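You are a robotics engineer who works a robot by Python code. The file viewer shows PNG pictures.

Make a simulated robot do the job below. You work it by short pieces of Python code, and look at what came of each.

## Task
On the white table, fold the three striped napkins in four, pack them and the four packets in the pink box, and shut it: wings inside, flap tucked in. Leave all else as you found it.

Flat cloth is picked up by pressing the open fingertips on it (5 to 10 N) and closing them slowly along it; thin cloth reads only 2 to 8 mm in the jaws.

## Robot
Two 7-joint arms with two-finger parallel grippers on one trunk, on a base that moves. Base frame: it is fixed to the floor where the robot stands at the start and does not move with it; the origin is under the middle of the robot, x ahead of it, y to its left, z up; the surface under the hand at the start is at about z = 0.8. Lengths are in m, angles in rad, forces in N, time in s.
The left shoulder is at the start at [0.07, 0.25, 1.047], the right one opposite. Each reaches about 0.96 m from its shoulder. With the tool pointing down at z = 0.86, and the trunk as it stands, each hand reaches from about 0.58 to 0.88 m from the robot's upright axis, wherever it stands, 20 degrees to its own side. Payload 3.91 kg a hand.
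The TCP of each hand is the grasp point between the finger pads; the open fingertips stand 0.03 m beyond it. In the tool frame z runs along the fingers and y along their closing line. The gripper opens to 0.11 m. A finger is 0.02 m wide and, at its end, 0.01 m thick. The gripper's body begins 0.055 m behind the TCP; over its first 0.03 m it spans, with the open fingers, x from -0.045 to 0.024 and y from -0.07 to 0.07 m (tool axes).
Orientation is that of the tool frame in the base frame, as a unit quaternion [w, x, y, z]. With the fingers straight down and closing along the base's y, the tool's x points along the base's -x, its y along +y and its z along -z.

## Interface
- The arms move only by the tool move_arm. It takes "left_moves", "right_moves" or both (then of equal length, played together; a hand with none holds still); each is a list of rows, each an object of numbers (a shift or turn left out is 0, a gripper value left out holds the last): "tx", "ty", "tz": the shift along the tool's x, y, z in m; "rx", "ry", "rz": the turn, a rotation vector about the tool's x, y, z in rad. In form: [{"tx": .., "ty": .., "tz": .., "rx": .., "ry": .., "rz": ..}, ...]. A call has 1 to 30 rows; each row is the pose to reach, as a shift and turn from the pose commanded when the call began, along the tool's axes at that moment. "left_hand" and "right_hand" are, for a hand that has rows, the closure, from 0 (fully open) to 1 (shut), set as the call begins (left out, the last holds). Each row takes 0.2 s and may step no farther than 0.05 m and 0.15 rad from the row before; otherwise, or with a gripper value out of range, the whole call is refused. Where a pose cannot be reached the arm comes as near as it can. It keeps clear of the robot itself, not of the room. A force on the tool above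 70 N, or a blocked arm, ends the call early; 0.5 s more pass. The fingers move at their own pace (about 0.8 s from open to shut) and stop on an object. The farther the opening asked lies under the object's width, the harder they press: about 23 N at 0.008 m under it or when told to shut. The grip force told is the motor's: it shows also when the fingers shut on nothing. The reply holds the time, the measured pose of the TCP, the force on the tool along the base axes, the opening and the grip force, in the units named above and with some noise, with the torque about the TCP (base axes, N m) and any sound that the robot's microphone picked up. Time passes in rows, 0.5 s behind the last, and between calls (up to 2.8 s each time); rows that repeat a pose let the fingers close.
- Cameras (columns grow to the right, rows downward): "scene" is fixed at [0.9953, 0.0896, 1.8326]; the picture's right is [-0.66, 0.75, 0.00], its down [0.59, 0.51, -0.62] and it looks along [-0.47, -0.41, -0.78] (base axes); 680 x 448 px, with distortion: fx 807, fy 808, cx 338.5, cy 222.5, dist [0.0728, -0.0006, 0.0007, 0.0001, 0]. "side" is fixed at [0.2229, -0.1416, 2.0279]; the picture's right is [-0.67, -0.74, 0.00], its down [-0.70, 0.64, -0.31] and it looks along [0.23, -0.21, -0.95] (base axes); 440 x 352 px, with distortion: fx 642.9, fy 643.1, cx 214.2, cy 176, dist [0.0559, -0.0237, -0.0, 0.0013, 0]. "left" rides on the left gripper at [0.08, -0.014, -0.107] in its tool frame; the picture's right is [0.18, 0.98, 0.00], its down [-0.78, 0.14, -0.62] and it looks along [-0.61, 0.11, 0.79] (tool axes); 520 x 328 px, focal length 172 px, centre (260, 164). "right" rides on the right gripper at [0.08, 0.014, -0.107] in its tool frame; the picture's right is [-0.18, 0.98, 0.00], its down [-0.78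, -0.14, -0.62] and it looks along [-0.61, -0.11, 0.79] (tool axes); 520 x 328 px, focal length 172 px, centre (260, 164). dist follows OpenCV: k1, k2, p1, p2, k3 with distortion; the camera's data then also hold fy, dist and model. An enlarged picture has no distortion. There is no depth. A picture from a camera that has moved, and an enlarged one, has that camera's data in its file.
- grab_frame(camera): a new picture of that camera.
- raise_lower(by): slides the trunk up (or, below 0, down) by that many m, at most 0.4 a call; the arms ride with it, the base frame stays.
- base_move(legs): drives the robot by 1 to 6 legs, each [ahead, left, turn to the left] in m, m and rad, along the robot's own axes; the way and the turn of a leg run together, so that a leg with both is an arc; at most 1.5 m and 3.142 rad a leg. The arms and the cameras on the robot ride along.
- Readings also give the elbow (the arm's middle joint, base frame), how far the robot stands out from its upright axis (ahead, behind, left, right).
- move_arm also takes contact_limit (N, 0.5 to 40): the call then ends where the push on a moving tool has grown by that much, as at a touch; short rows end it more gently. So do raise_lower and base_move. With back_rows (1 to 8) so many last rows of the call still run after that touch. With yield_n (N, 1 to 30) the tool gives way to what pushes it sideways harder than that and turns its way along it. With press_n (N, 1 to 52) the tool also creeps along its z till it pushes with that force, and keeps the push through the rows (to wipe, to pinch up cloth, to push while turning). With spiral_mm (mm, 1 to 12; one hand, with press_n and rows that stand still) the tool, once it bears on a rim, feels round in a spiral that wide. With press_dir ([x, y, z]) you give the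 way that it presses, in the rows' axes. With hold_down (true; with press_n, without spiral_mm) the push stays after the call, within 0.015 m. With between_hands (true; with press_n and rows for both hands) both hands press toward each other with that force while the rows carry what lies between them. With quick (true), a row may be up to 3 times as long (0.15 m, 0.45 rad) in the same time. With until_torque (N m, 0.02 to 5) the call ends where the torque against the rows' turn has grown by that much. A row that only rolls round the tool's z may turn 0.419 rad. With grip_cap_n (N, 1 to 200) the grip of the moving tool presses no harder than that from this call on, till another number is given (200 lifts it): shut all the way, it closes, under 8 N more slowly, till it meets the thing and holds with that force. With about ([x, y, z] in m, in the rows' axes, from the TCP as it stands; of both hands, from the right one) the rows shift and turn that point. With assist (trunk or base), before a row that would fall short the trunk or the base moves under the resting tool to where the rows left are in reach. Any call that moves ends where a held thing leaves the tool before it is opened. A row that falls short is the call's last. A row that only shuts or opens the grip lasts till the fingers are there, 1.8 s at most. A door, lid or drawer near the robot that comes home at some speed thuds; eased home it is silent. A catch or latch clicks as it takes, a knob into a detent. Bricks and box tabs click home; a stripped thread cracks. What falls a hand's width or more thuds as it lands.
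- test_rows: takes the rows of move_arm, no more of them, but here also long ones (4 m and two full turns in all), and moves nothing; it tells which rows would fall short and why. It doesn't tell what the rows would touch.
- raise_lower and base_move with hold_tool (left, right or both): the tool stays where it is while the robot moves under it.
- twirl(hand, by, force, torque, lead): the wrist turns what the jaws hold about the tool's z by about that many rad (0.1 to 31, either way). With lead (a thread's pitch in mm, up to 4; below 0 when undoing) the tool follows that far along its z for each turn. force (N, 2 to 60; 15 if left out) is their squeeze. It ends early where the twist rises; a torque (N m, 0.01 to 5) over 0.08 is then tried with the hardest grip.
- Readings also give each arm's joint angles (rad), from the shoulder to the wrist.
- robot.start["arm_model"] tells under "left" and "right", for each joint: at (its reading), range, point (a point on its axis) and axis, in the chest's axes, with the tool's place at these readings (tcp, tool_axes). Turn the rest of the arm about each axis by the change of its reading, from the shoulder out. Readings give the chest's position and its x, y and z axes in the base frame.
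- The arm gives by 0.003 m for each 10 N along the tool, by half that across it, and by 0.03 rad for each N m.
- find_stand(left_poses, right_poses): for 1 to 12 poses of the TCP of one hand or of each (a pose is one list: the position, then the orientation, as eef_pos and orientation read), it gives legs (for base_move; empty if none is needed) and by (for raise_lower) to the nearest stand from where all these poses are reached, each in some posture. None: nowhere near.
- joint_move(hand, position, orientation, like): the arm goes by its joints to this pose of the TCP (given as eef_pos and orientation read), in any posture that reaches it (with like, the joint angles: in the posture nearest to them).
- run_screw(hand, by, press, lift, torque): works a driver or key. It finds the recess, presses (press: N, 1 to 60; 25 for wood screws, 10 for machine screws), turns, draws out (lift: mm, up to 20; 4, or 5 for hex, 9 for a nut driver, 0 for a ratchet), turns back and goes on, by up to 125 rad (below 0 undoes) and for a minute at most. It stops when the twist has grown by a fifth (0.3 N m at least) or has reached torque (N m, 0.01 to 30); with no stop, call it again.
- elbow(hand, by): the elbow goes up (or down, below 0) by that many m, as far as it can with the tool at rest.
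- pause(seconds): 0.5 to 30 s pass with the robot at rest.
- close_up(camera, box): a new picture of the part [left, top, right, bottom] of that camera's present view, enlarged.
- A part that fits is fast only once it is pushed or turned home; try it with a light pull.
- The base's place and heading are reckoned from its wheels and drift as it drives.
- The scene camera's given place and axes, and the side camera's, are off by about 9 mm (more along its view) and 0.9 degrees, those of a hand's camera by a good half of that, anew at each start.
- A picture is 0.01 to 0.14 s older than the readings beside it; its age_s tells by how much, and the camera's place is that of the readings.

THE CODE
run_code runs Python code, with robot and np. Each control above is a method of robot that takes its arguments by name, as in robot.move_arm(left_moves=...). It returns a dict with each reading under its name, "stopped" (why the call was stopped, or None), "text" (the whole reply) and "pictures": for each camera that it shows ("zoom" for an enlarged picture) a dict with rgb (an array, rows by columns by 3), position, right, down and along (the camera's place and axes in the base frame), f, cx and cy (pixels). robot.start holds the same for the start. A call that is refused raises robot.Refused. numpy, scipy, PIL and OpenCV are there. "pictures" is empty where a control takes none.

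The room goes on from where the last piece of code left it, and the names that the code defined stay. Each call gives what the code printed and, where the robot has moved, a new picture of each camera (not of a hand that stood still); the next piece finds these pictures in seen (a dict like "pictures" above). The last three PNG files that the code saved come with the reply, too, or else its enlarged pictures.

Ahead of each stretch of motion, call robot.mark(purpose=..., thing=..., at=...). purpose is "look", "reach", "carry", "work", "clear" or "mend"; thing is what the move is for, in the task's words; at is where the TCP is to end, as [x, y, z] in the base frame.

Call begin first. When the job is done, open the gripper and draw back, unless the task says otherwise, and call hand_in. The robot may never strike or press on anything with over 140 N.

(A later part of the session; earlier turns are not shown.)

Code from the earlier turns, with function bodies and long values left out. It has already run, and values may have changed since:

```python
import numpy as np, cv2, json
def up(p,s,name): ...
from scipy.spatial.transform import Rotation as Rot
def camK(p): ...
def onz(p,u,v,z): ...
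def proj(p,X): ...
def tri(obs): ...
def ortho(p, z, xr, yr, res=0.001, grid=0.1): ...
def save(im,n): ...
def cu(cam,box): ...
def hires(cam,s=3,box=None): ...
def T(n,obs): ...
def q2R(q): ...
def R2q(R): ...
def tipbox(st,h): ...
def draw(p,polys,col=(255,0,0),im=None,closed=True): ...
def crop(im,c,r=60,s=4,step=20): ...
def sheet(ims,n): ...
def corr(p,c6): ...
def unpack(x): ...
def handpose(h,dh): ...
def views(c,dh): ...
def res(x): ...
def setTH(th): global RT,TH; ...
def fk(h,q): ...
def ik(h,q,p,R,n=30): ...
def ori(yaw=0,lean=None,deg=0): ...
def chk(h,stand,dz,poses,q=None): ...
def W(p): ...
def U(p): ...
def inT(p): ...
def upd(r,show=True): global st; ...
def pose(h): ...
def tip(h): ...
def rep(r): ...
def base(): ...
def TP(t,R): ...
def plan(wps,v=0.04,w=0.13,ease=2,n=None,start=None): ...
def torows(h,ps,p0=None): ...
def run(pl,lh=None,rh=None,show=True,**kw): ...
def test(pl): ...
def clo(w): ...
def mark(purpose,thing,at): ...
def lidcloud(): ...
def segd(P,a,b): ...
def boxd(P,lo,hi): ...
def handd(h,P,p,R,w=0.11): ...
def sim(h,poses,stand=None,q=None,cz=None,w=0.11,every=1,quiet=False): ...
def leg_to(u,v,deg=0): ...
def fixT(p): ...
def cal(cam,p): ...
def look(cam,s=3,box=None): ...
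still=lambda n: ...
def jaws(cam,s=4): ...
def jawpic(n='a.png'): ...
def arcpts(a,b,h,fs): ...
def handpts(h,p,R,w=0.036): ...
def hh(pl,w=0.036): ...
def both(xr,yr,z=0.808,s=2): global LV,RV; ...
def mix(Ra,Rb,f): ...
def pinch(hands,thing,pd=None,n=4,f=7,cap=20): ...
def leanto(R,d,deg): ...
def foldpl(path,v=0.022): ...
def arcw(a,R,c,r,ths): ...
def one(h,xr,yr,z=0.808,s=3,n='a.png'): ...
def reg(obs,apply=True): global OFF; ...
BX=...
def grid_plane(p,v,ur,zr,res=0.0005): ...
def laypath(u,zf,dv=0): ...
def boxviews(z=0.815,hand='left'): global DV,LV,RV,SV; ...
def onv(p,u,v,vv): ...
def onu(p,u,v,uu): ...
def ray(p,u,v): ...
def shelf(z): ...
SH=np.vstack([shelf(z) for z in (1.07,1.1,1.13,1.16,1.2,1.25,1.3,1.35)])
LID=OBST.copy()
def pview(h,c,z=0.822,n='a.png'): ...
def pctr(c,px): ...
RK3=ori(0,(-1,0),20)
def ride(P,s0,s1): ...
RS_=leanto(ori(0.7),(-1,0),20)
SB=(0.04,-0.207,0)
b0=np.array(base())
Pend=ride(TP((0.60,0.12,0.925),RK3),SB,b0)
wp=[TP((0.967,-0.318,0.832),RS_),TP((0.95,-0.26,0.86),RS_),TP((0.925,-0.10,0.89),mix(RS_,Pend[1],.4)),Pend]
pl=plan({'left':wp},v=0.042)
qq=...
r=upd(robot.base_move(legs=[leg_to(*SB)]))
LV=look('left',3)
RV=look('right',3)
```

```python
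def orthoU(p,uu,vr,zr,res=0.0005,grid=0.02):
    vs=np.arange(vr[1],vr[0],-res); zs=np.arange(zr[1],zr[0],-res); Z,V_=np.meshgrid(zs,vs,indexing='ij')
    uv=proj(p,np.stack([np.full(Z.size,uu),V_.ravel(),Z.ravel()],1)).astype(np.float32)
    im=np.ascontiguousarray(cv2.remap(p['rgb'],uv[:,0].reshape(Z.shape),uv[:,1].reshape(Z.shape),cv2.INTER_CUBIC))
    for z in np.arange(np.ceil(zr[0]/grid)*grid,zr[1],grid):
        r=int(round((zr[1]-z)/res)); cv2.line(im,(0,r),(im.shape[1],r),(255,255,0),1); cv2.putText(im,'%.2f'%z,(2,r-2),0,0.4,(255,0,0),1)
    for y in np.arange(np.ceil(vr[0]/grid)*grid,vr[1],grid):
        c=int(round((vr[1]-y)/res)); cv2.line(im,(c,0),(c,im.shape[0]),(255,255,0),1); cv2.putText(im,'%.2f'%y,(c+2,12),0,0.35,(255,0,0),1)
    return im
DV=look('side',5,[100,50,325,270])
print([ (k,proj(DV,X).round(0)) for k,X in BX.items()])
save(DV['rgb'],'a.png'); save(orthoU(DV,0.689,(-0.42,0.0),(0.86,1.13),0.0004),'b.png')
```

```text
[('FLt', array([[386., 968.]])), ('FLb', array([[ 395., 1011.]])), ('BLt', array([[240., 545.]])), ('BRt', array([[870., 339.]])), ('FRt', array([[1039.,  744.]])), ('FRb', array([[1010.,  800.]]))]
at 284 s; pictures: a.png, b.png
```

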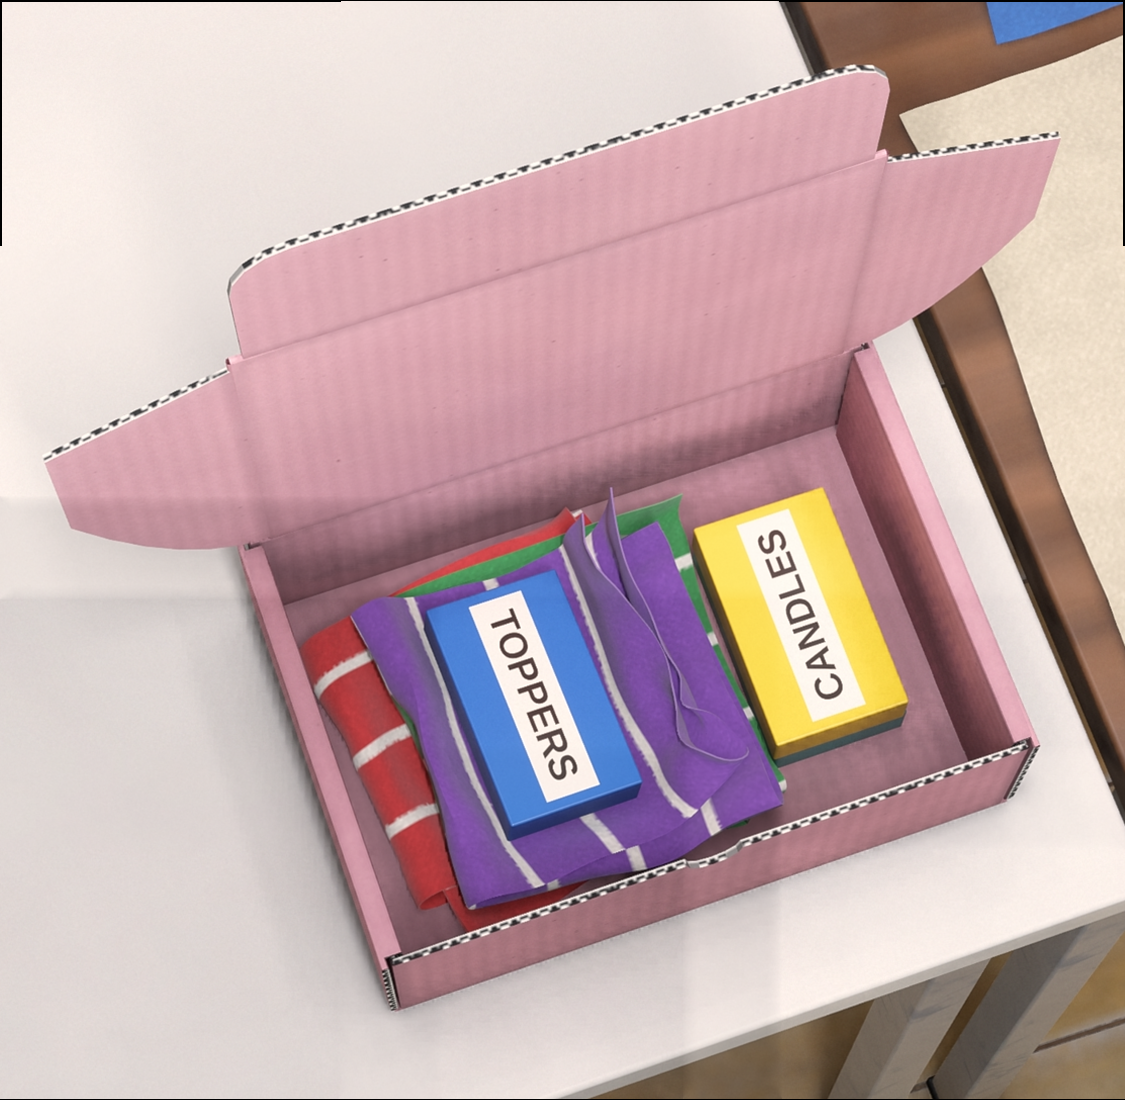

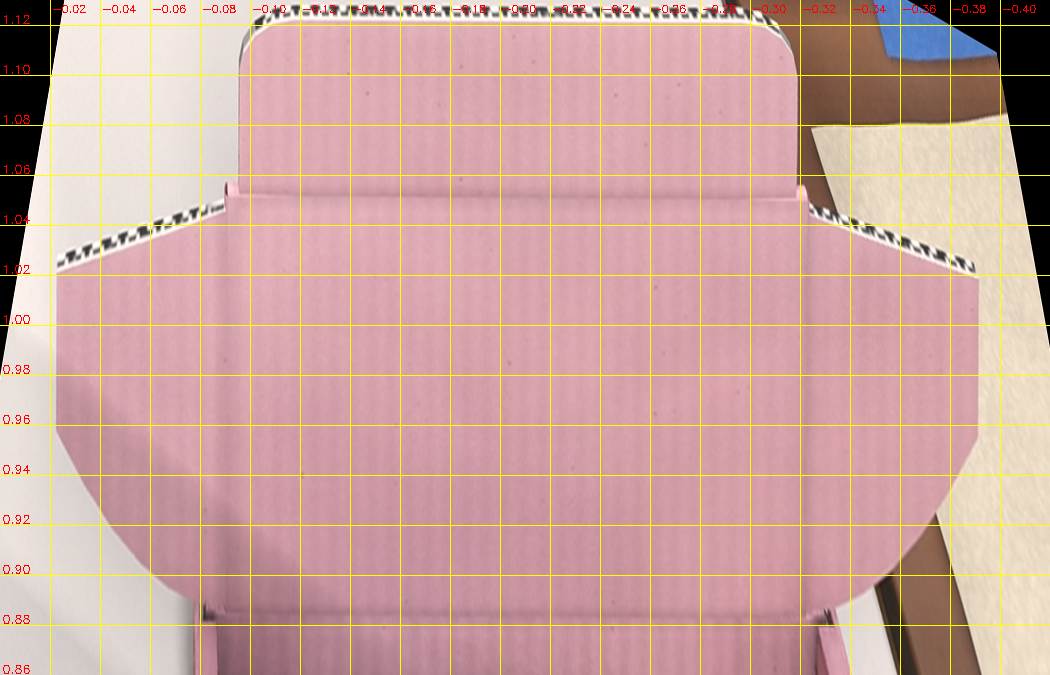

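```python
pl=plan({'left':[TP((0.592,-0.04,0.925),RK3),TP((0.60,-0.15,0.915),RK3),TP((0.603,-0.18,0.895),RK3)]},v=0.04)
sim('left',pl['left'],w=0.06,every=3)
mark('carry','sprinkles packet',(0.595,-0.235,0.88))
run(pl)
LV=look('left',3); save(LV['rgb'],'a.png')
for k,X in BX.items(): print(k,proj(LV,X).round(0))
save(ortho(LV,0.881,(0.50,0.72),(-0.36,-0.05),0.0003,0.02),'b.png')
```

```text
l [0.591 0.099 0.924] err 0.000 arm 0.193 hand 0.114 [ 1.79  1.12 -1.97  2.11  1.24 -1.17  1.07] elb [0.3  0.39 1.21]
l [ 0.592 -0.001  0.925] err 0.000 arm 0.150 hand 0.053 [ 1.76  0.88 -1.93  2.11  1.22 -1.23  1.32] elb [0.37 0.33 1.22]
l [ 0.596 -0.112  0.921] err 0.000 arm 0.123 hand 0.037 [ 1.72  0.59 -1.88  2.02  1.23 -1.28  1.52] elb [0.45 0.24 1.22]
l [ 0.603 -0.18   0.895] err 0.000 arm 0.115 hand 0.057 [ 1.66  0.41 -1.88  1.91  1.2  -1.28  1.6 ] elb [0.48 0.17 1.21]
t=287.4 stopped: None [] {"left joints allow a turn about the tool's z of": [4.712, -1.92]}
  L tip [ 0.603  -0.1795  0.8951] z [ 0.34 -0.   -0.94] F [0.4 0.7 0.1] w 0.0544 g 6.8 elb [0.48 0.17 1.21] q [ 1.67  0.41 -1.87  1.91  1.2  -1.28  1.6 ]
  R tip [ 0.3532 -0.6466  0.9793] z [-0.  0. -1.] F [ 0.2  0.7 -0.4] w 0.0364 g 0.0 elb [ 0.05 -0.86  1.19] q [ 1.44  1.75 -1.36  2.43  1.65 -1.61  0.68]
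FLt [[1398.  140.]]
FLb [[1228.   -0.]]
BLt [[962. 546.]]
BRt [[374. 466.]]
FRt [[-292. -286.]]
FRb [[ 145. -299.]]
at 287 s; pictures: scene, left, side, a.png, b.png
```

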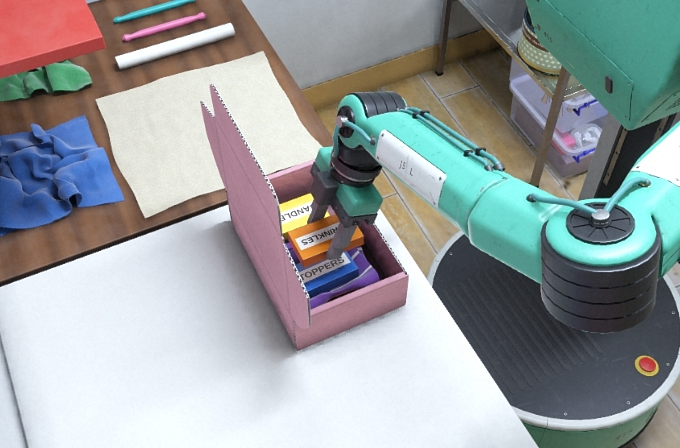

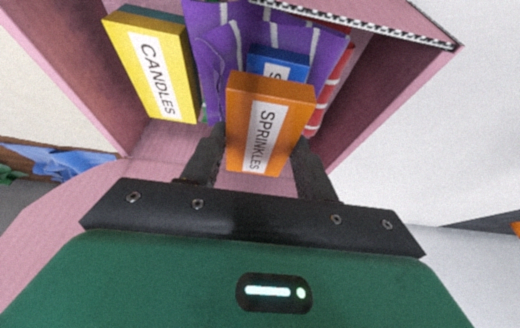

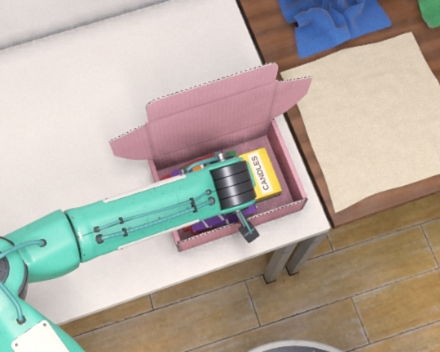

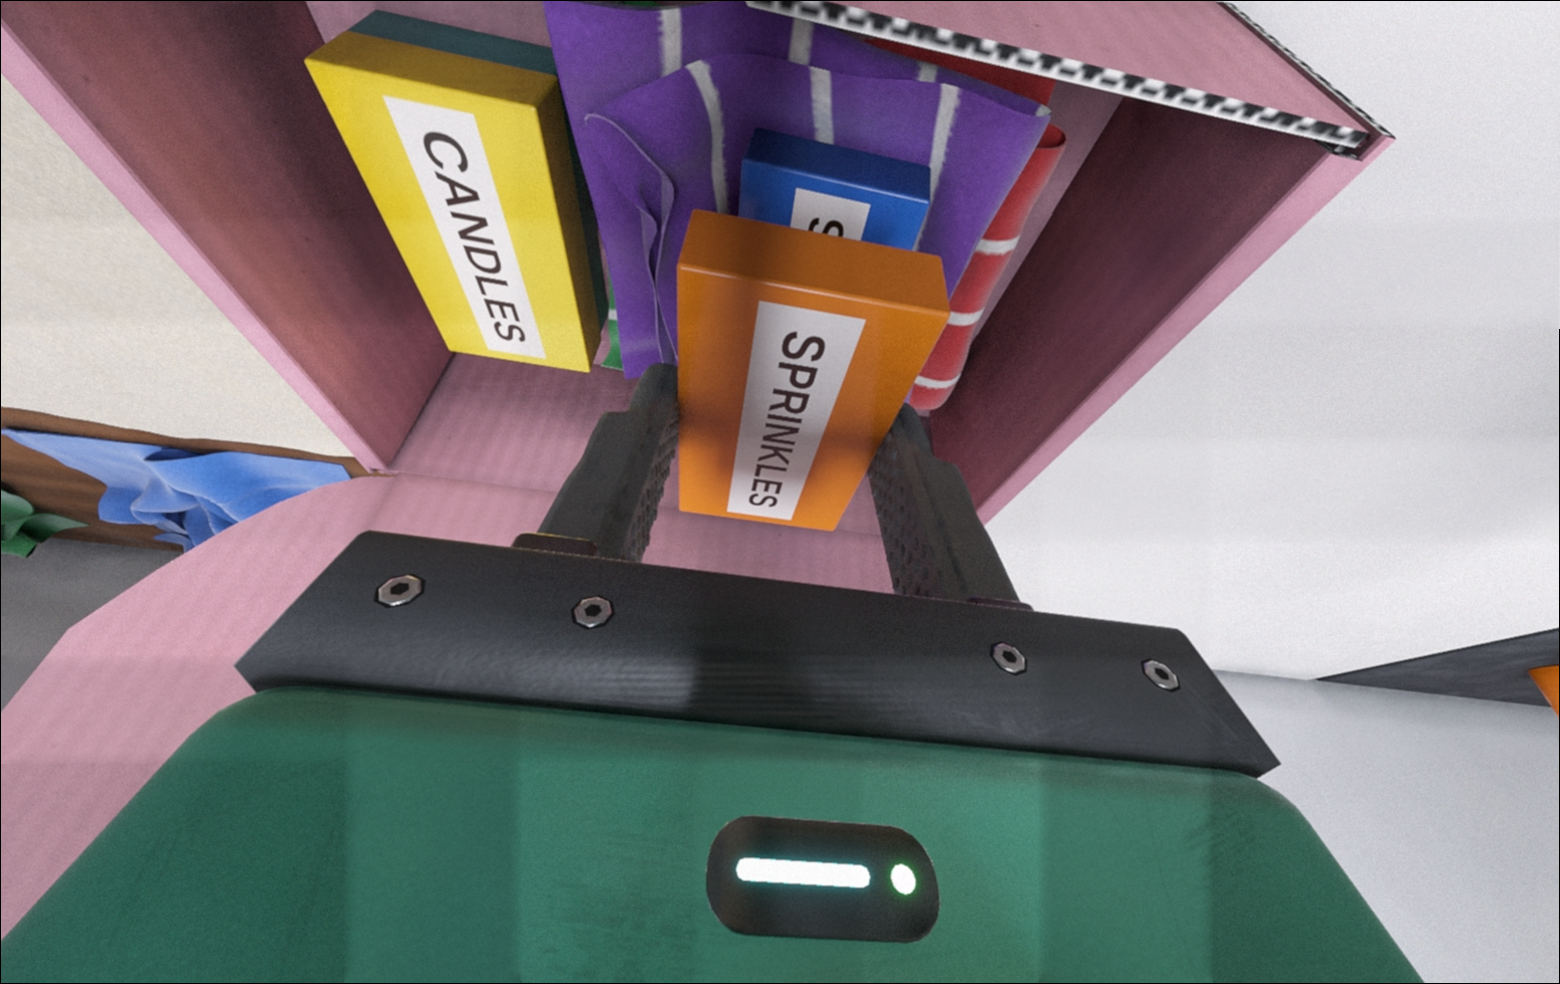

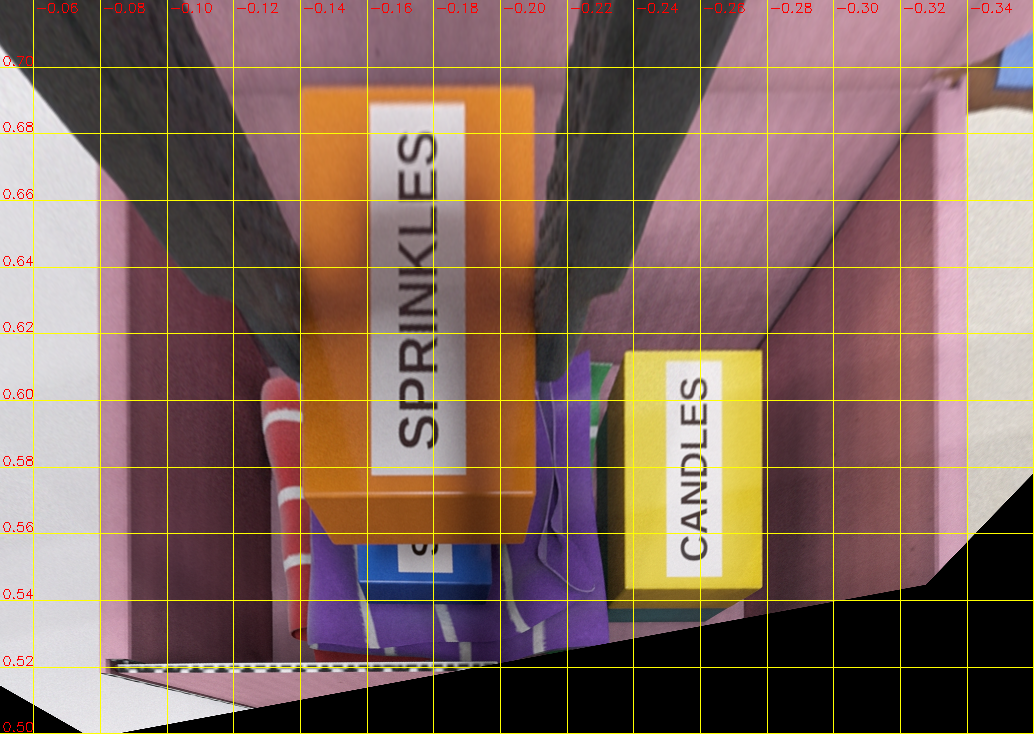

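```python
for z in (0.835,0.84,0.845,0.85):
    a=[onz(LV,*c,z) for c in [(742,163),(929,203)]]; b=[onz(LV,*c,z) for c in [(305,60),(537,108),(588,371),(447,350)]]
    print(z,'top',np.round(a,3).tolist(),round(np.linalg.norm(a[0]-a[1]),4),'cand',np.round(b,3)[:,:2].tolist(),round(np.linalg.norm(b[0]-b[1]),4),round(np.linalg.norm(b[2]-b[1]),4))
for n,l,d in [('hem near corner',(586,118),(748,755)),('hem kink',(675,190),(678,738)),('toppers NR',(742,163),(641,782)),('toppers NL',(929,203),(509,825)),('cand NL',(537,108),(781,741)),('bottom far corner',(626,376),(657,523))]:
    X,e=tri([(LV,*l),(DV,*d)]); print(n,X.round(3),e)
for n,d,z in [('toppers',[(428,611),(555,572),(641,782),(509,825)],0.84),('cand',[(695,527),(823,488),(907,701),(781,741)],0.844),('hem far',[(583,513),(612,488),(640,620),(678,738)],0.858)]: print(n,[onz(DV,*c,z).round(3)[:2].tolist() for c in d])
```

```text
0.835 top [[0.568, -0.2, 0.835], [0.568, -0.143, 0.835]] 0.0564 cand [[0.566, -0.314], [0.565, -0.256], [0.665, -0.257], [0.666, -0.315]] 0.0581 0.0997
0.84 top [[0.566, -0.199, 0.84], [0.566, -0.145, 0.84]] 0.0546 cand [[0.563, -0.31], [0.563, -0.254], [0.66, -0.255], [0.661, -0.311]] 0.0562 0.0966
0.845 top [[0.563, -0.199, 0.845], [0.564, -0.146, 0.845]] 0.0528 cand [[0.561, -0.306], [0.561, -0.252], [0.654, -0.253], [0.655, -0.307]] 0.0544 0.0934
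0.85 top [[0.561, -0.199, 0.85], [0.561, -0.148, 0.85]] 0.051 cand [[0.559, -0.302], [0.558, -0.25], [0.648, -0.251], [0.649, -0.303]] 0.0525 0.0902
hem near corner [ 0.556 -0.236  0.855] [0.0007, 0.0007]
hem kink [ 0.575 -0.216  0.845] [0.0016, 0.0016]
toppers NR [ 0.565 -0.197  0.841] [0.0022, 0.0022]
toppers NL [ 0.567 -0.143  0.835] [0.0012, 0.0012]
cand NL [ 0.559 -0.25   0.848] [0.0002, 0.0002]
bottom far corner [ 0.662 -0.239  0.837] [0.0011, 0.0011]
toppers [[0.657, -0.14], [0.656, -0.192], [0.564, -0.195], [0.565, -0.142]]
cand [[0.654, -0.25], [0.652, -0.303], [0.559, -0.302], [0.561, -0.251]]
hem far [[0.669, -0.209], [0.675, -0.223], [0.62, -0.215], [0.571, -0.212]]
at 287 s; pictures: none, as the robot has not moved
```

```python
pl=plan({'left':[TP((0.615,-0.178,0.865),RK3),TP((0.618,-0.185,0.8525),RK3),TP((0.618,-0.212,0.8525),RK3),TP((0.618,-0.230,0.8535),RK3)]},v=0.016,ease=1)
sim('left',pl['left'],w=0.06,every=3)
mark('carry','sprinkles packet',(0.608,-0.230,0.882))
run(pl)
LV=look('left',2); SV=look('scene',5,[260,170,400,320]); save(np.hstack([LV['rgb'],SV['rgb'][:656]]),'a.png')
```

```text
l [ 0.606 -0.179  0.888] err 0.000 arm 0.113 hand 0.055 [ 1.65  0.41 -1.89  1.9   1.19 -1.27  1.6 ] elb [0.48 0.17 1.2 ]
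l [ 0.618 -0.191  0.852] err 0.000 arm 0.100 hand 0.057 [ 1.6   0.36 -1.91  1.82  1.14 -1.23  1.59] elb [0.49 0.16 1.18]
l [ 0.618 -0.23   0.854] err 0.000 arm 0.100 hand 0.052 [ 1.59  0.27 -1.89  1.75  1.16 -1.25  1.61] elb [0.5  0.12 1.18]
t=289.2 stopped: None [] {"left joints allow a turn about the tool's z of": [4.712, -2.443]}
  L tip [ 0.6179 -0.2308  0.853 ] z [ 0.34 -0.   -0.94] F [0.1 0.6 0.7] w 0.0544 g 6.4 elb [0.49 0.12 1.18] q [ 1.59  0.27 -1.89  1.76  1.16 -1.25  1.61]
  R tip [ 0.3533 -0.6467  0.9792] z [-0.  0. -1.] F [ 0.1  0.5 -0.6] w 0.0364 g 0.0 elb [ 0.05 -0.86  1.19] q [ 1.44  1.75 -1.36  2.43  1.65 -1.61  0.68]
at 289 s; pictures: scene, left, side, a.png
```

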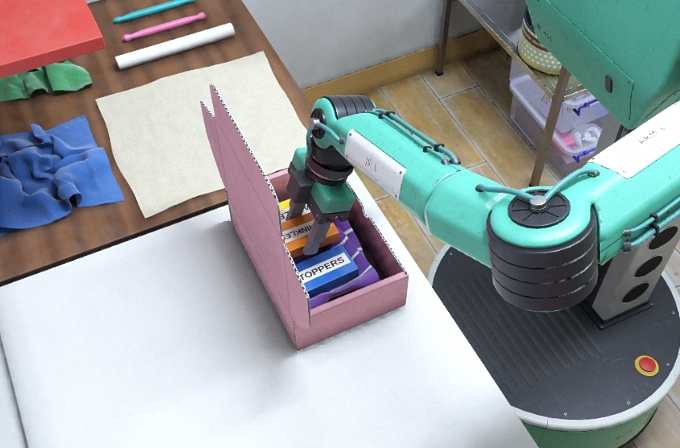

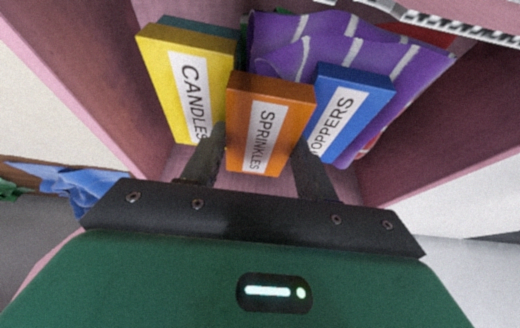

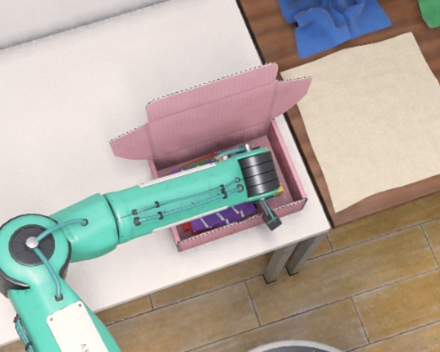

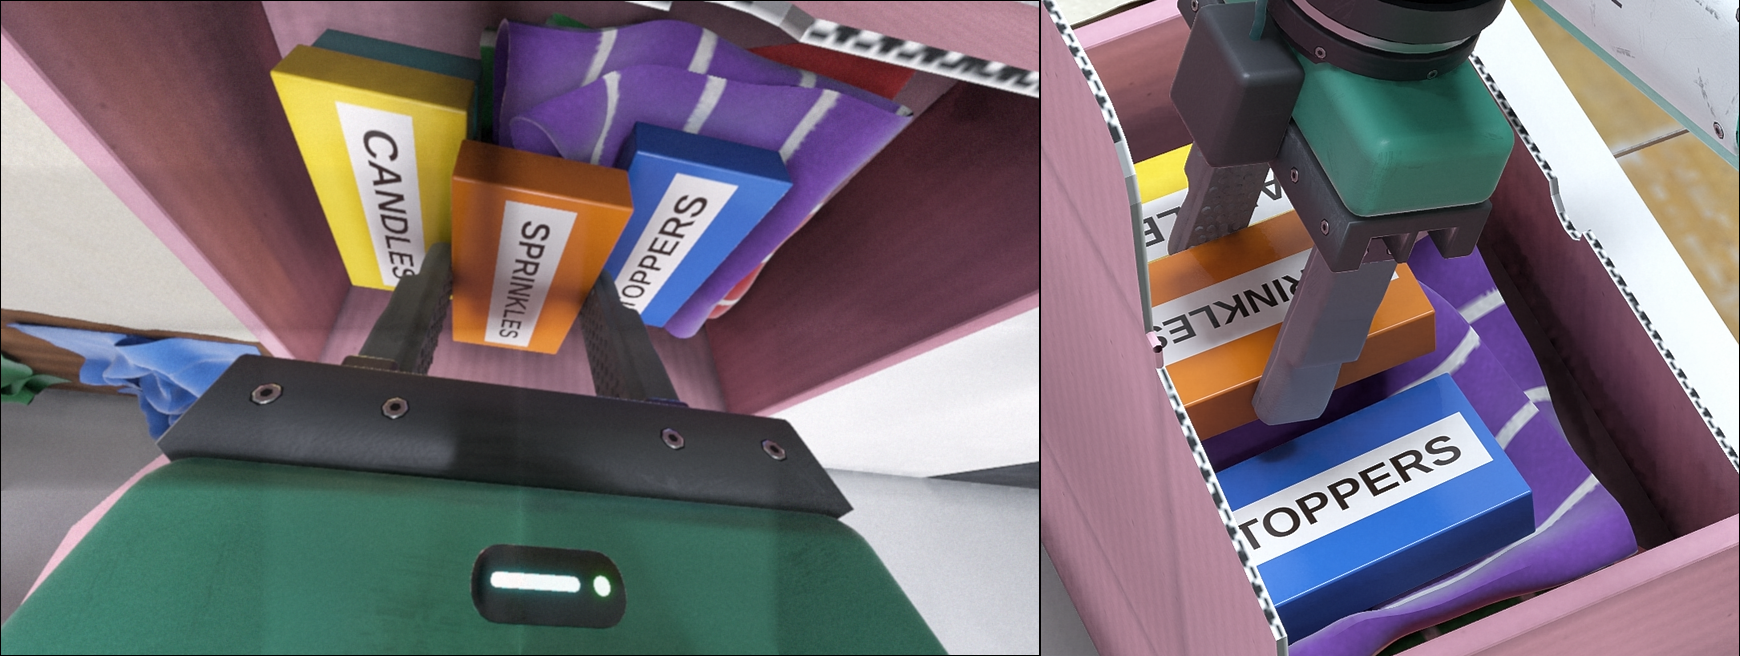

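```python
mark('clear','sprinkles packet',(0.59,-0.21,0.95))
upd(robot.move_arm(left_moves=still(1),left_hand=float(clo(0.064)),grip_cap_n=200),False)
HU,HZ,LL,FD=0.690,0.880,0.167,0.070; VL,VR=-0.0915,-0.3235
def Ry(a): return Rot.from_rotvec([0,-np.radians(a),0]).as_matrix()     # lid tips toward the robot
HG=np.array([HU,0,HZ])
def lidT(P,th): return (np.asarray(P)-HG)@Ry(th).T+HG
def cloud(th=0,ff=0,wl=0,wr=0,parts='lfLRb'):
    P=[]
    if 'l' in parts: P+=[(HU,v,z) for v in np.linspace(VR,VL,24) for z in np.linspace(HZ,HZ+LL,18)]
    if 'f' in parts: P+=[(HU-r*np.sin(np.radians(ff)),v,HZ+LL+r*np.cos(np.radians(ff))) for v in np.linspace(VR+.004,VL-.004,40) for r in np.linspace(0,FD,12)]
    for k,sg,v0,a in(('L',1,VL,wl),('R',-1,VR,wr)):
        if k in parts:
            for s in np.linspace(0,1,10): P+=[(HU-.068*s*np.sin(np.radians(a)),v0+sg*.068*s*np.cos(np.radians(a)),z) for z in np.linspace(HZ+.073*s**2,HZ+.162-.025*s,16)]
    P=list(lidT(np.array(P),th)) if P else []
    if 'b' in parts: P+=[(u,v,z) for u in np.linspace(.518,.69,22) for v in(-.079,-.089,-.325,-.335) for z in(.84,.881)]+[(.519,v,z) for v in np.linspace(-.335,-.079,32) for z in(.84,.881)]
    return np.array(P)
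DO={'left':np.array([0.001,-0.002,0]),'right':np.array([-0.010,0,-0.002])}
def flapP(ff,back=0,t=25,r=0.038,vt=-0.120):
    a=np.radians(ff);t=np.radians(t);rho=np.array([-np.sin(a),0,np.cos(a)]);vh=np.array([0,1.,0])
    z=-(np.cos(t)*vh+np.sin(t)*rho);x=-np.sin(t)*vh+np.cos(t)*rho;R=np.c_[x,np.cross(z,x),z]
    return TP(np.array([HU,vt,HZ+LL])+r*rho-back*z+DO['left'],R)
def wingP(h,a,th=0,back=0,lean=45,r=0.040,zz=0.982,follow=0.5):
    sg=1 if h=='left' else -1; v0=VL if sg>0 else VR; d=np.array([-np.sin(np.radians(a)),sg*np.cos(np.radians(a)),0])
    R=Ry(th*follow)@leanto(ori(sg*(a-90)),d,lean)
    return TP(lidT(np.array([HU,v0,zz])+r*d,th)-back*R[:,2]+DO[h],R)
OBST=cloud()
F0=flapP(0,0.055)
wl=[TP((0.612,-0.229,0.885),RK3),TP((0.60,-0.20,0.94),RK3),TP((0.60,-0.11,1.02),mix(RK3,F0[1],.35)),TP((0.635,-0.055,1.09),mix(RK3,F0[1],.75)),F0]
W0=wingP('right',0,back=0.065); pr=pose('right')
wr=[(pr[0]+(W0[0]-pr[0])*f,mix(pr[1],W0[1],f)) for f in(.1,.3,.55,.8,1)]
pl=plan({'left':wl,'right':wr},v=0.042,w=0.13)
print(len(pl['left'])); ql=sim('left',pl['left'],w=0.064,every=2); qr=sim('right',pl['right'],w=0.036,every=4); test(pl)
OBST=SH; sim('right',[W0,wingP('right',0)],q=qr,w=0.03)
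OBST=cloud(parts='lLRb'); print('flap'); ql=sim('left',[flapP(a) for a in range(0,121,15)],q=ql,w=0.004)
LV=look('left',2); save(LV['rgb'],'a.png')
```

```text
22
l [ 0.616 -0.23   0.861] err 0.000 arm 0.101 hand 0.048 [ 1.59  0.27 -1.88  1.77  1.17 -1.26  1.61] elb [0.5  0.12 1.18]
l [ 0.609 -0.226  0.9  ] err 0.000 arm 0.109 hand 0.054 [ 1.65  0.29 -1.85  1.82  1.22 -1.31  1.61] elb [0.49 0.13 1.2 ]
l [ 0.6  -0.2   0.94] err 0.000 arm 0.120 hand 0.076 [ 1.71  0.37 -1.81  1.9   1.28 -1.34  1.59] elb [0.48 0.16 1.23]
l [ 0.598 -0.169  0.971] err 0.000 arm 0.107 hand 0.061 [ 1.72  0.51 -1.72  1.9   1.47 -1.33  1.6 ] elb [0.46 0.21 1.23]
l [ 0.598 -0.133  0.999] err 0.000 arm 0.101 hand 0.047 [ 1.71  0.64 -1.64  1.88  1.65 -1.32  1.6 ] elb [0.44 0.26 1.22]
l [ 0.601 -0.106  1.025] err 0.000 arm 0.111 hand 0.031 [ 1.69  0.74 -1.58  1.83  1.83 -1.31  1.62] elb [0.41 0.29 1.21]
l [ 0.607 -0.081  1.05 ] err 0.000 arm 0.138 hand 0.028 [ 1.66  0.82 -1.52  1.77  2.   -1.31  1.65] elb [0.39 0.31 1.2 ]
l [ 0.619 -0.061  1.073] err 0.000 arm 0.170 hand 0.032 [ 1.63  0.88 -1.48  1.69  2.16 -1.3   1.7 ] elb [0.38 0.33 1.19]
l [ 0.635 -0.055  1.09 ] err 0.000 arm 0.189 hand 0.025 [ 1.6   0.9  -1.45  1.62  2.29 -1.26  1.78] elb [0.37 0.34 1.18]
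l [ 0.659 -0.06   1.101] err 0.000 arm 0.195 hand 0.025 [ 1.55  0.9  -1.42  1.56  2.41 -1.18  1.88] elb [0.37 0.33 1.17]
l [ 0.685 -0.069  1.107] err 0.000 arm 0.192 hand 0.022 [ 1.51  0.88 -1.41  1.5   2.49 -1.09  1.96] elb [0.38 0.33 1.16]
l [ 0.691 -0.072  1.108] err 0.000 arm 0.190 hand 0.019 [ 1.5   0.87 -1.4   1.49  2.51 -1.07  1.98] elb [0.38 0.33 1.16]
r [ 0.362 -0.641  0.98 ] err 0.000 arm 0.407 hand 0.325 [ 1.43  1.72 -1.37  2.41  1.65 -1.58  0.65] elb [ 0.06 -0.86  1.19]
r [ 0.455 -0.576  0.992] err 0.000 arm 0.351 hand 0.248 [ 1.45  1.51 -1.36  2.27  1.69 -1.4   0.31] elb [ 0.14 -0.86  1.18]
r [ 0.516 -0.531  1.   ] err 0.000 arm 0.307 hand 0.211 [ 1.44  1.36 -1.35  2.14  1.75 -1.28  0.04] elb [ 0.2  -0.85  1.17]
r [ 0.568 -0.493  1.008] err 0.000 arm 0.268 hand 0.143 [ 1.41  1.23 -1.33  1.99  1.84 -1.21 -0.27] elb [ 0.25 -0.84  1.16]
r [ 0.618 -0.456  1.016] err 0.000 arm 0.231 hand 0.077 [ 1.39  1.08 -1.3   1.81  1.95 -1.2  -0.58] elb [ 0.3  -0.81  1.15]
r [ 0.674 -0.414  1.025] err 0.000 arm 0.194 hand 0.021 [ 1.36  0.89 -1.25  1.55  2.07 -1.26 -0.97] elb [ 0.36 -0.76  1.13]
r [ 0.68  -0.409  1.026] err 0.000 arm 0.191 hand 0.019 [ 1.36  0.87 -1.24  1.52  2.08 -1.27 -1.01] elb [ 0.37 -0.76  1.13]
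22 rows; every row is in reach
r [ 0.68  -0.409  1.026] err 0.000 arm 0.058 hand 0.024 [ 1.36  0.87 -1.24  1.52  2.08 -1.27 -1.01] elb [ 0.37 -0.76  1.13]
r [ 0.68  -0.364  0.98 ] err 0.000 arm 0.052 hand 0.027 [ 1.3   0.8  -1.28  1.54  2.02 -1.17 -0.98] elb [ 0.38 -0.74  1.11]
flap
l [ 0.691 -0.122  1.085] err 0.000 arm 0.142 hand 0.029 [ 1.48  0.8  -1.43  1.52  2.47 -0.97  2.  ] elb [0.4  0.31 1.15]
l [ 0.681 -0.122  1.084] err 0.000 arm 0.141 hand 0.029 [ 1.44  0.86 -1.4   1.65  2.38 -0.82  1.85] elb [0.38 0.32 1.14]
l [ 0.672 -0.122  1.08 ] err 0.000 arm 0.139 hand 0.029 [ 1.39  0.92 -1.37  1.76  2.28 -0.67  1.69] elb [0.36 0.34 1.13]
l [ 0.664 -0.122  1.074] err 0.000 arm 0.135 hand 0.029 [ 1.31  0.96 -1.33  1.85  2.21 -0.52  1.49] elb [0.35 0.35 1.12]
l [ 0.658 -0.122  1.066] err 0.000 arm 0.131 hand 0.028 [ 1.19  0.98 -1.26  1.91  2.16 -0.4   1.24] elb [0.33 0.35 1.09]
l [ 0.654 -0.122  1.057] err 0.000 arm 0.125 hand 0.028 [ 1.    0.97 -1.11  1.94  2.17 -0.33  0.9 ] elb [0.32 0.35 1.05]
l [ 0.653 -0.122  1.047] err 0.000 arm 0.119 hand 0.028 [ 0.76  0.89 -0.88  1.92  2.21 -0.35  0.51] elb [0.3  0.34 0.99]
l [ 0.654 -0.122  1.037] err 0.000 arm 0.113 hand 0.023 [ 0.56  0.76 -0.65  1.88  2.24 -0.45  0.12] elb [0.28 0.3  0.93]
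l [ 0.658 -0.122  1.028] err 0.000 arm 0.103 hand 0.005 [ 0.45  0.61 -0.49  1.8   2.27 -0.61 -0.25] elb [0.27 0.26 0.88]
at 290 s; pictures: scene, left, side, a.png
```

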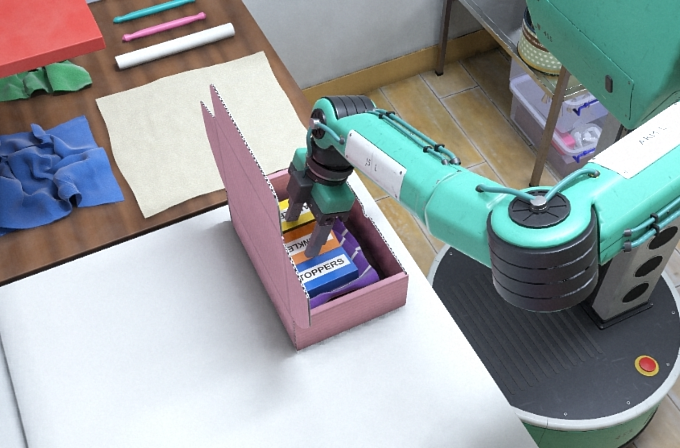

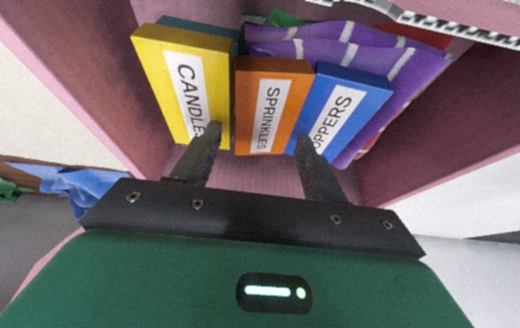

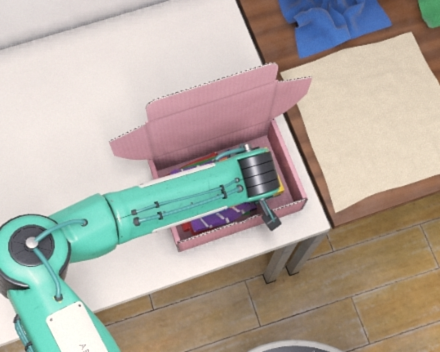

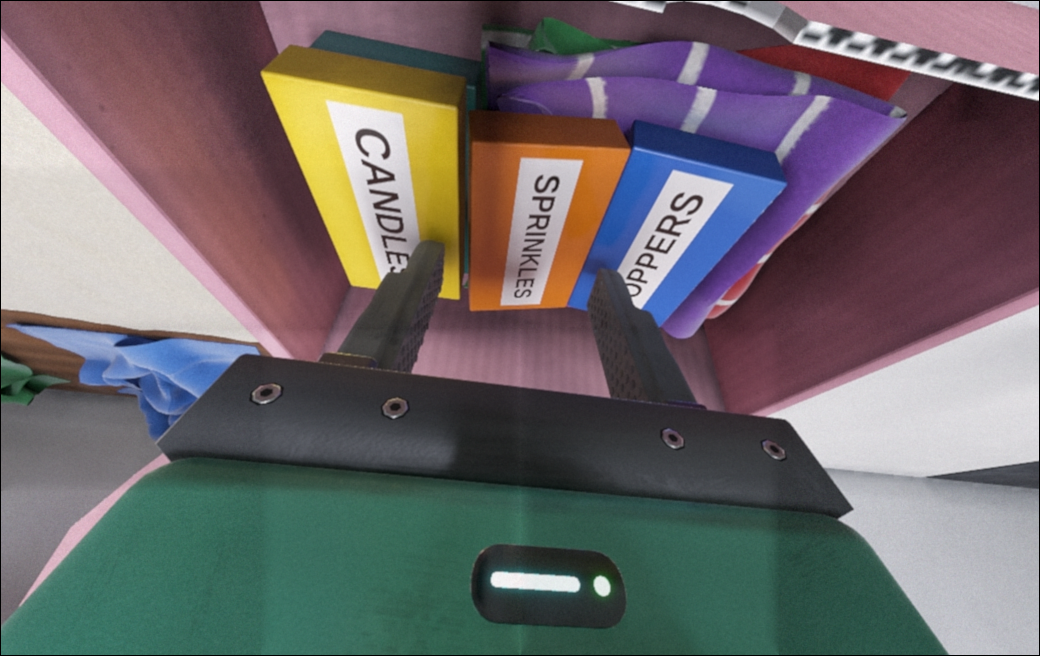

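```python
OBST=cloud()
F0=flapP(0,0.06)
wl=[TP((0.612,-0.229,0.885),RK3),TP((0.598,-0.20,0.94),RK3),TP((0.592,-0.105,1.02),mix(RK3,F0[1],.35)),TP((0.63,-0.047,1.09),mix(RK3,F0[1],.75)),F0]
W0=wingP('right',0,back=0.075); pr=pose('right')
wr=[(pr[0]+(W0[0]-pr[0])*f,mix(pr[1],W0[1],f)) for f in(.1,.3,.55,.8,1)]
pl=plan({'left':wl,'right':wr},v=0.042,w=0.13)
print(min(handd('left',OBST,p,R,0.064).min() for p,R in pl['left']),min(handd('right',OBST+DO['right'],p,R,0.036).min() for p,R in pl['right']))
mark('reach','flap of the pink box',flapP(0)[0])
r=run(pl)
LV=look('left',2);RV=look('right',2); save(np.vstack([LV['rgb'],RV['rgb']]),'a.png')
DV=look('side',4,[130,110,320,270]); save(DV['rgb'],'b.png')
```

```text
0.023775781946305818 0.030452272785247217
t=295.3 stopped: None [] {"left joints allow a turn about the tool's z of": [5.236, -1.222], "right joints allow a turn about the tool's z of": [4.363, -2.094]}
  L tip [ 0.6919 -0.0685  1.1098] z [-0.   -0.91 -0.42] F [ 1.1  1.7 -1.1] w 0.064 g 0.0 elb [0.38 0.33 1.16] q [ 1.52  0.87 -1.41  1.48  2.52 -1.09  1.97]
  R tip [ 0.68   -0.4166  1.0327] z [ 0.    0.71 -0.71] F [-0.8 -0.4 -0.1] w 0.0364 g 0.1 elb [ 0.36 -0.76  1.13] q [ 1.37  0.89 -1.23  1.53  2.08 -1.29 -0.99]
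at 295 s; pictures: scene, right, left, side, a.png, b.png
```

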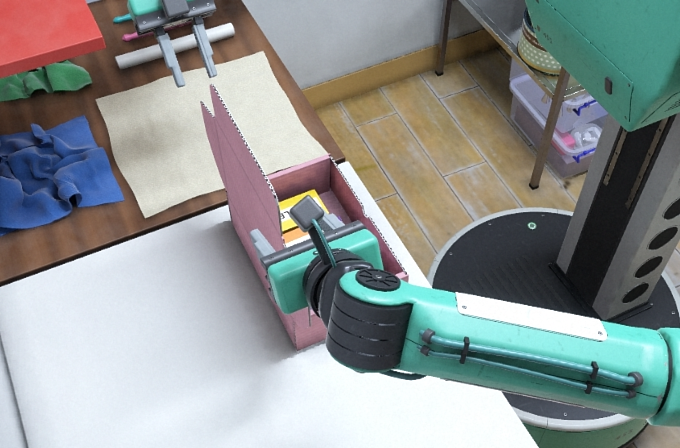

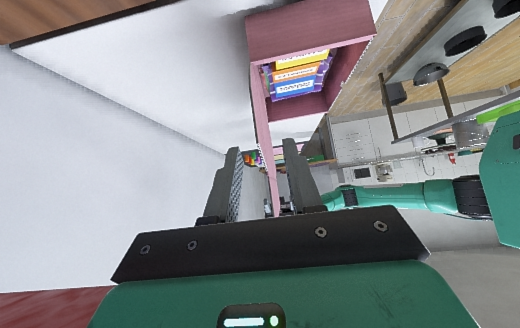

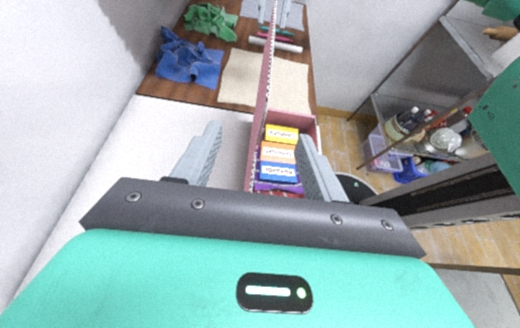

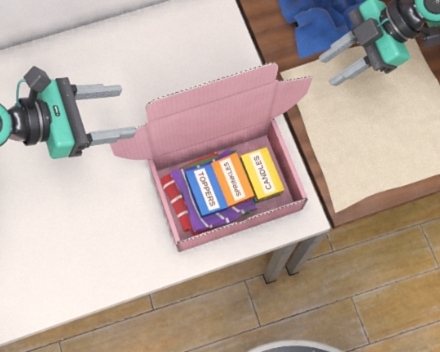

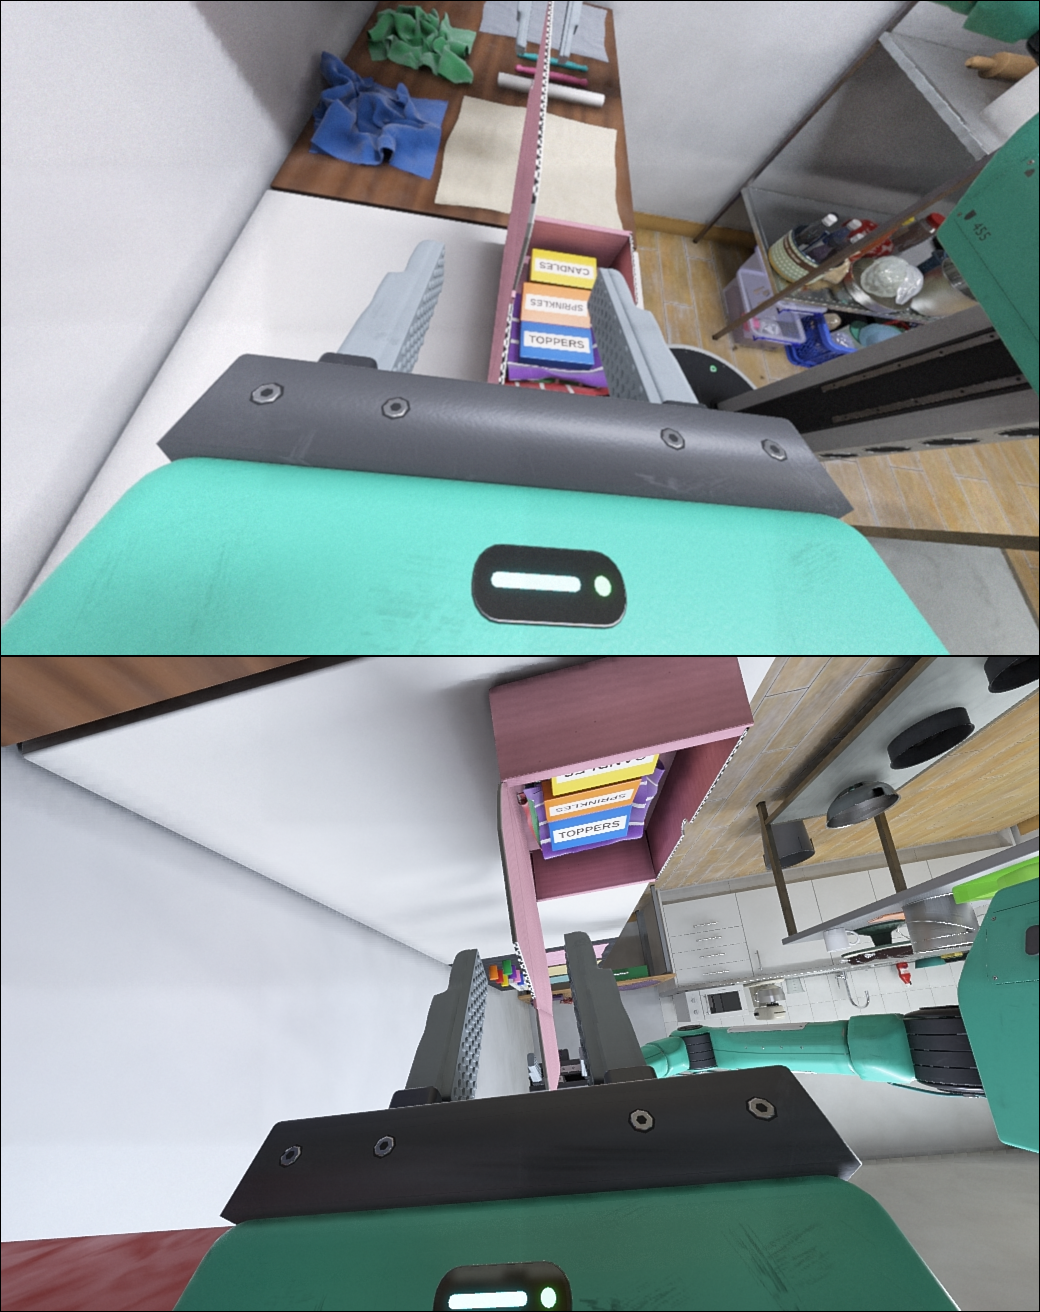

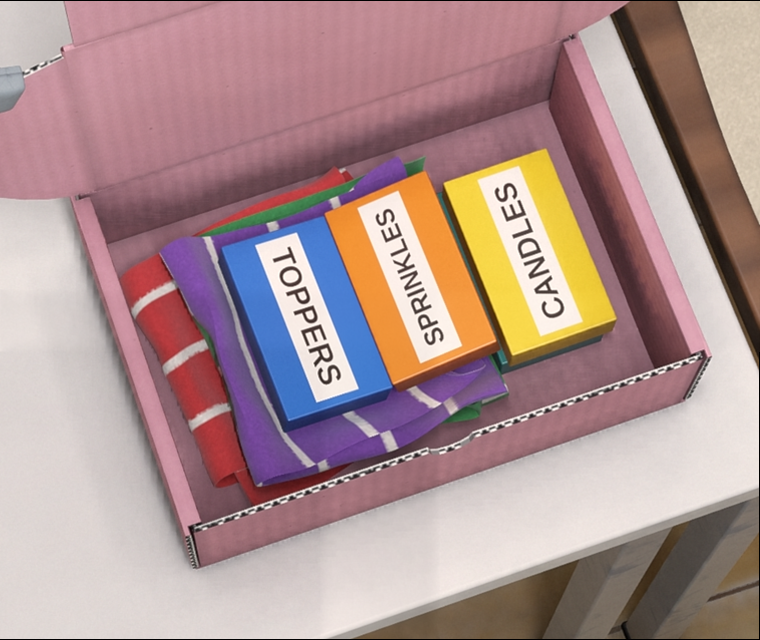

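```python
print('shelf/wall',onu(RV,0,1243-656,1.05).round(3),onu(RV,225,1226-656,1.05).round(3))
LZ=look('left',6,[225,60,305,200]); RZ=look('right',6,[225,55,305,195])
def drawp(p,P,col=(255,0,0),rad=2):
    im=np.ascontiguousarray(p['rgb']).copy()
    for x,y in proj(p,P):
        if abs(x)<5000 and abs(y)<5000: cv2.circle(im,(int(round(x)),int(round(y))),rad,col,-1)
    return im
def outline(th=0,ff=0,wl=0,wr=0):
    sf,cf=np.sin(np.radians(ff)),np.cos(np.radians(ff)); P=[]
    for v in (VL-.004,VR+.004): P+=[(HU-r*sf,v,HZ+LL+r*cf) for r in np.linspace(0,.052,6)]
    P+=[(HU-FD*sf,v,HZ+LL+FD*cf) for v in np.linspace(VL-.022,VR+.022,12)]+[(HU,v,HZ+LL) for v in np.linspace(VL,VR,9)]
    for sg,v0,a in((1,VL,wl),(-1,VR,wr)):
        w=lambda s,z:(HU-s*np.sin(np.radians(a)),v0+sg*s*np.cos(np.radians(a)),z)
        P+=[w(.068,z) for z in np.linspace(.953,1.017,5)]+[w(s,1.042-.025*s/.068) for s in np.linspace(0,.068,5)]+[w(s,HZ+.073*(s/.068)**2) for s in np.linspace(0,.068,6)]
    return np.vstack([lidT(np.array(P),th),np.array(list(BX.values()))])
save(np.hstack([drawp(LZ,outline()+DO['left']),drawp(RZ,outline()+DO['right'])]),'a.png')
save(np.vstack([drawp(LV,outline()+DO['left']),drawp(RV,outline()+DO['right'])]),'b.png')
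```

```text
shelf/wall [ 1.05  -0.373  1.152] [ 1.05  -0.225  1.221]
at 295 s; pictures: a.png, b.png
```

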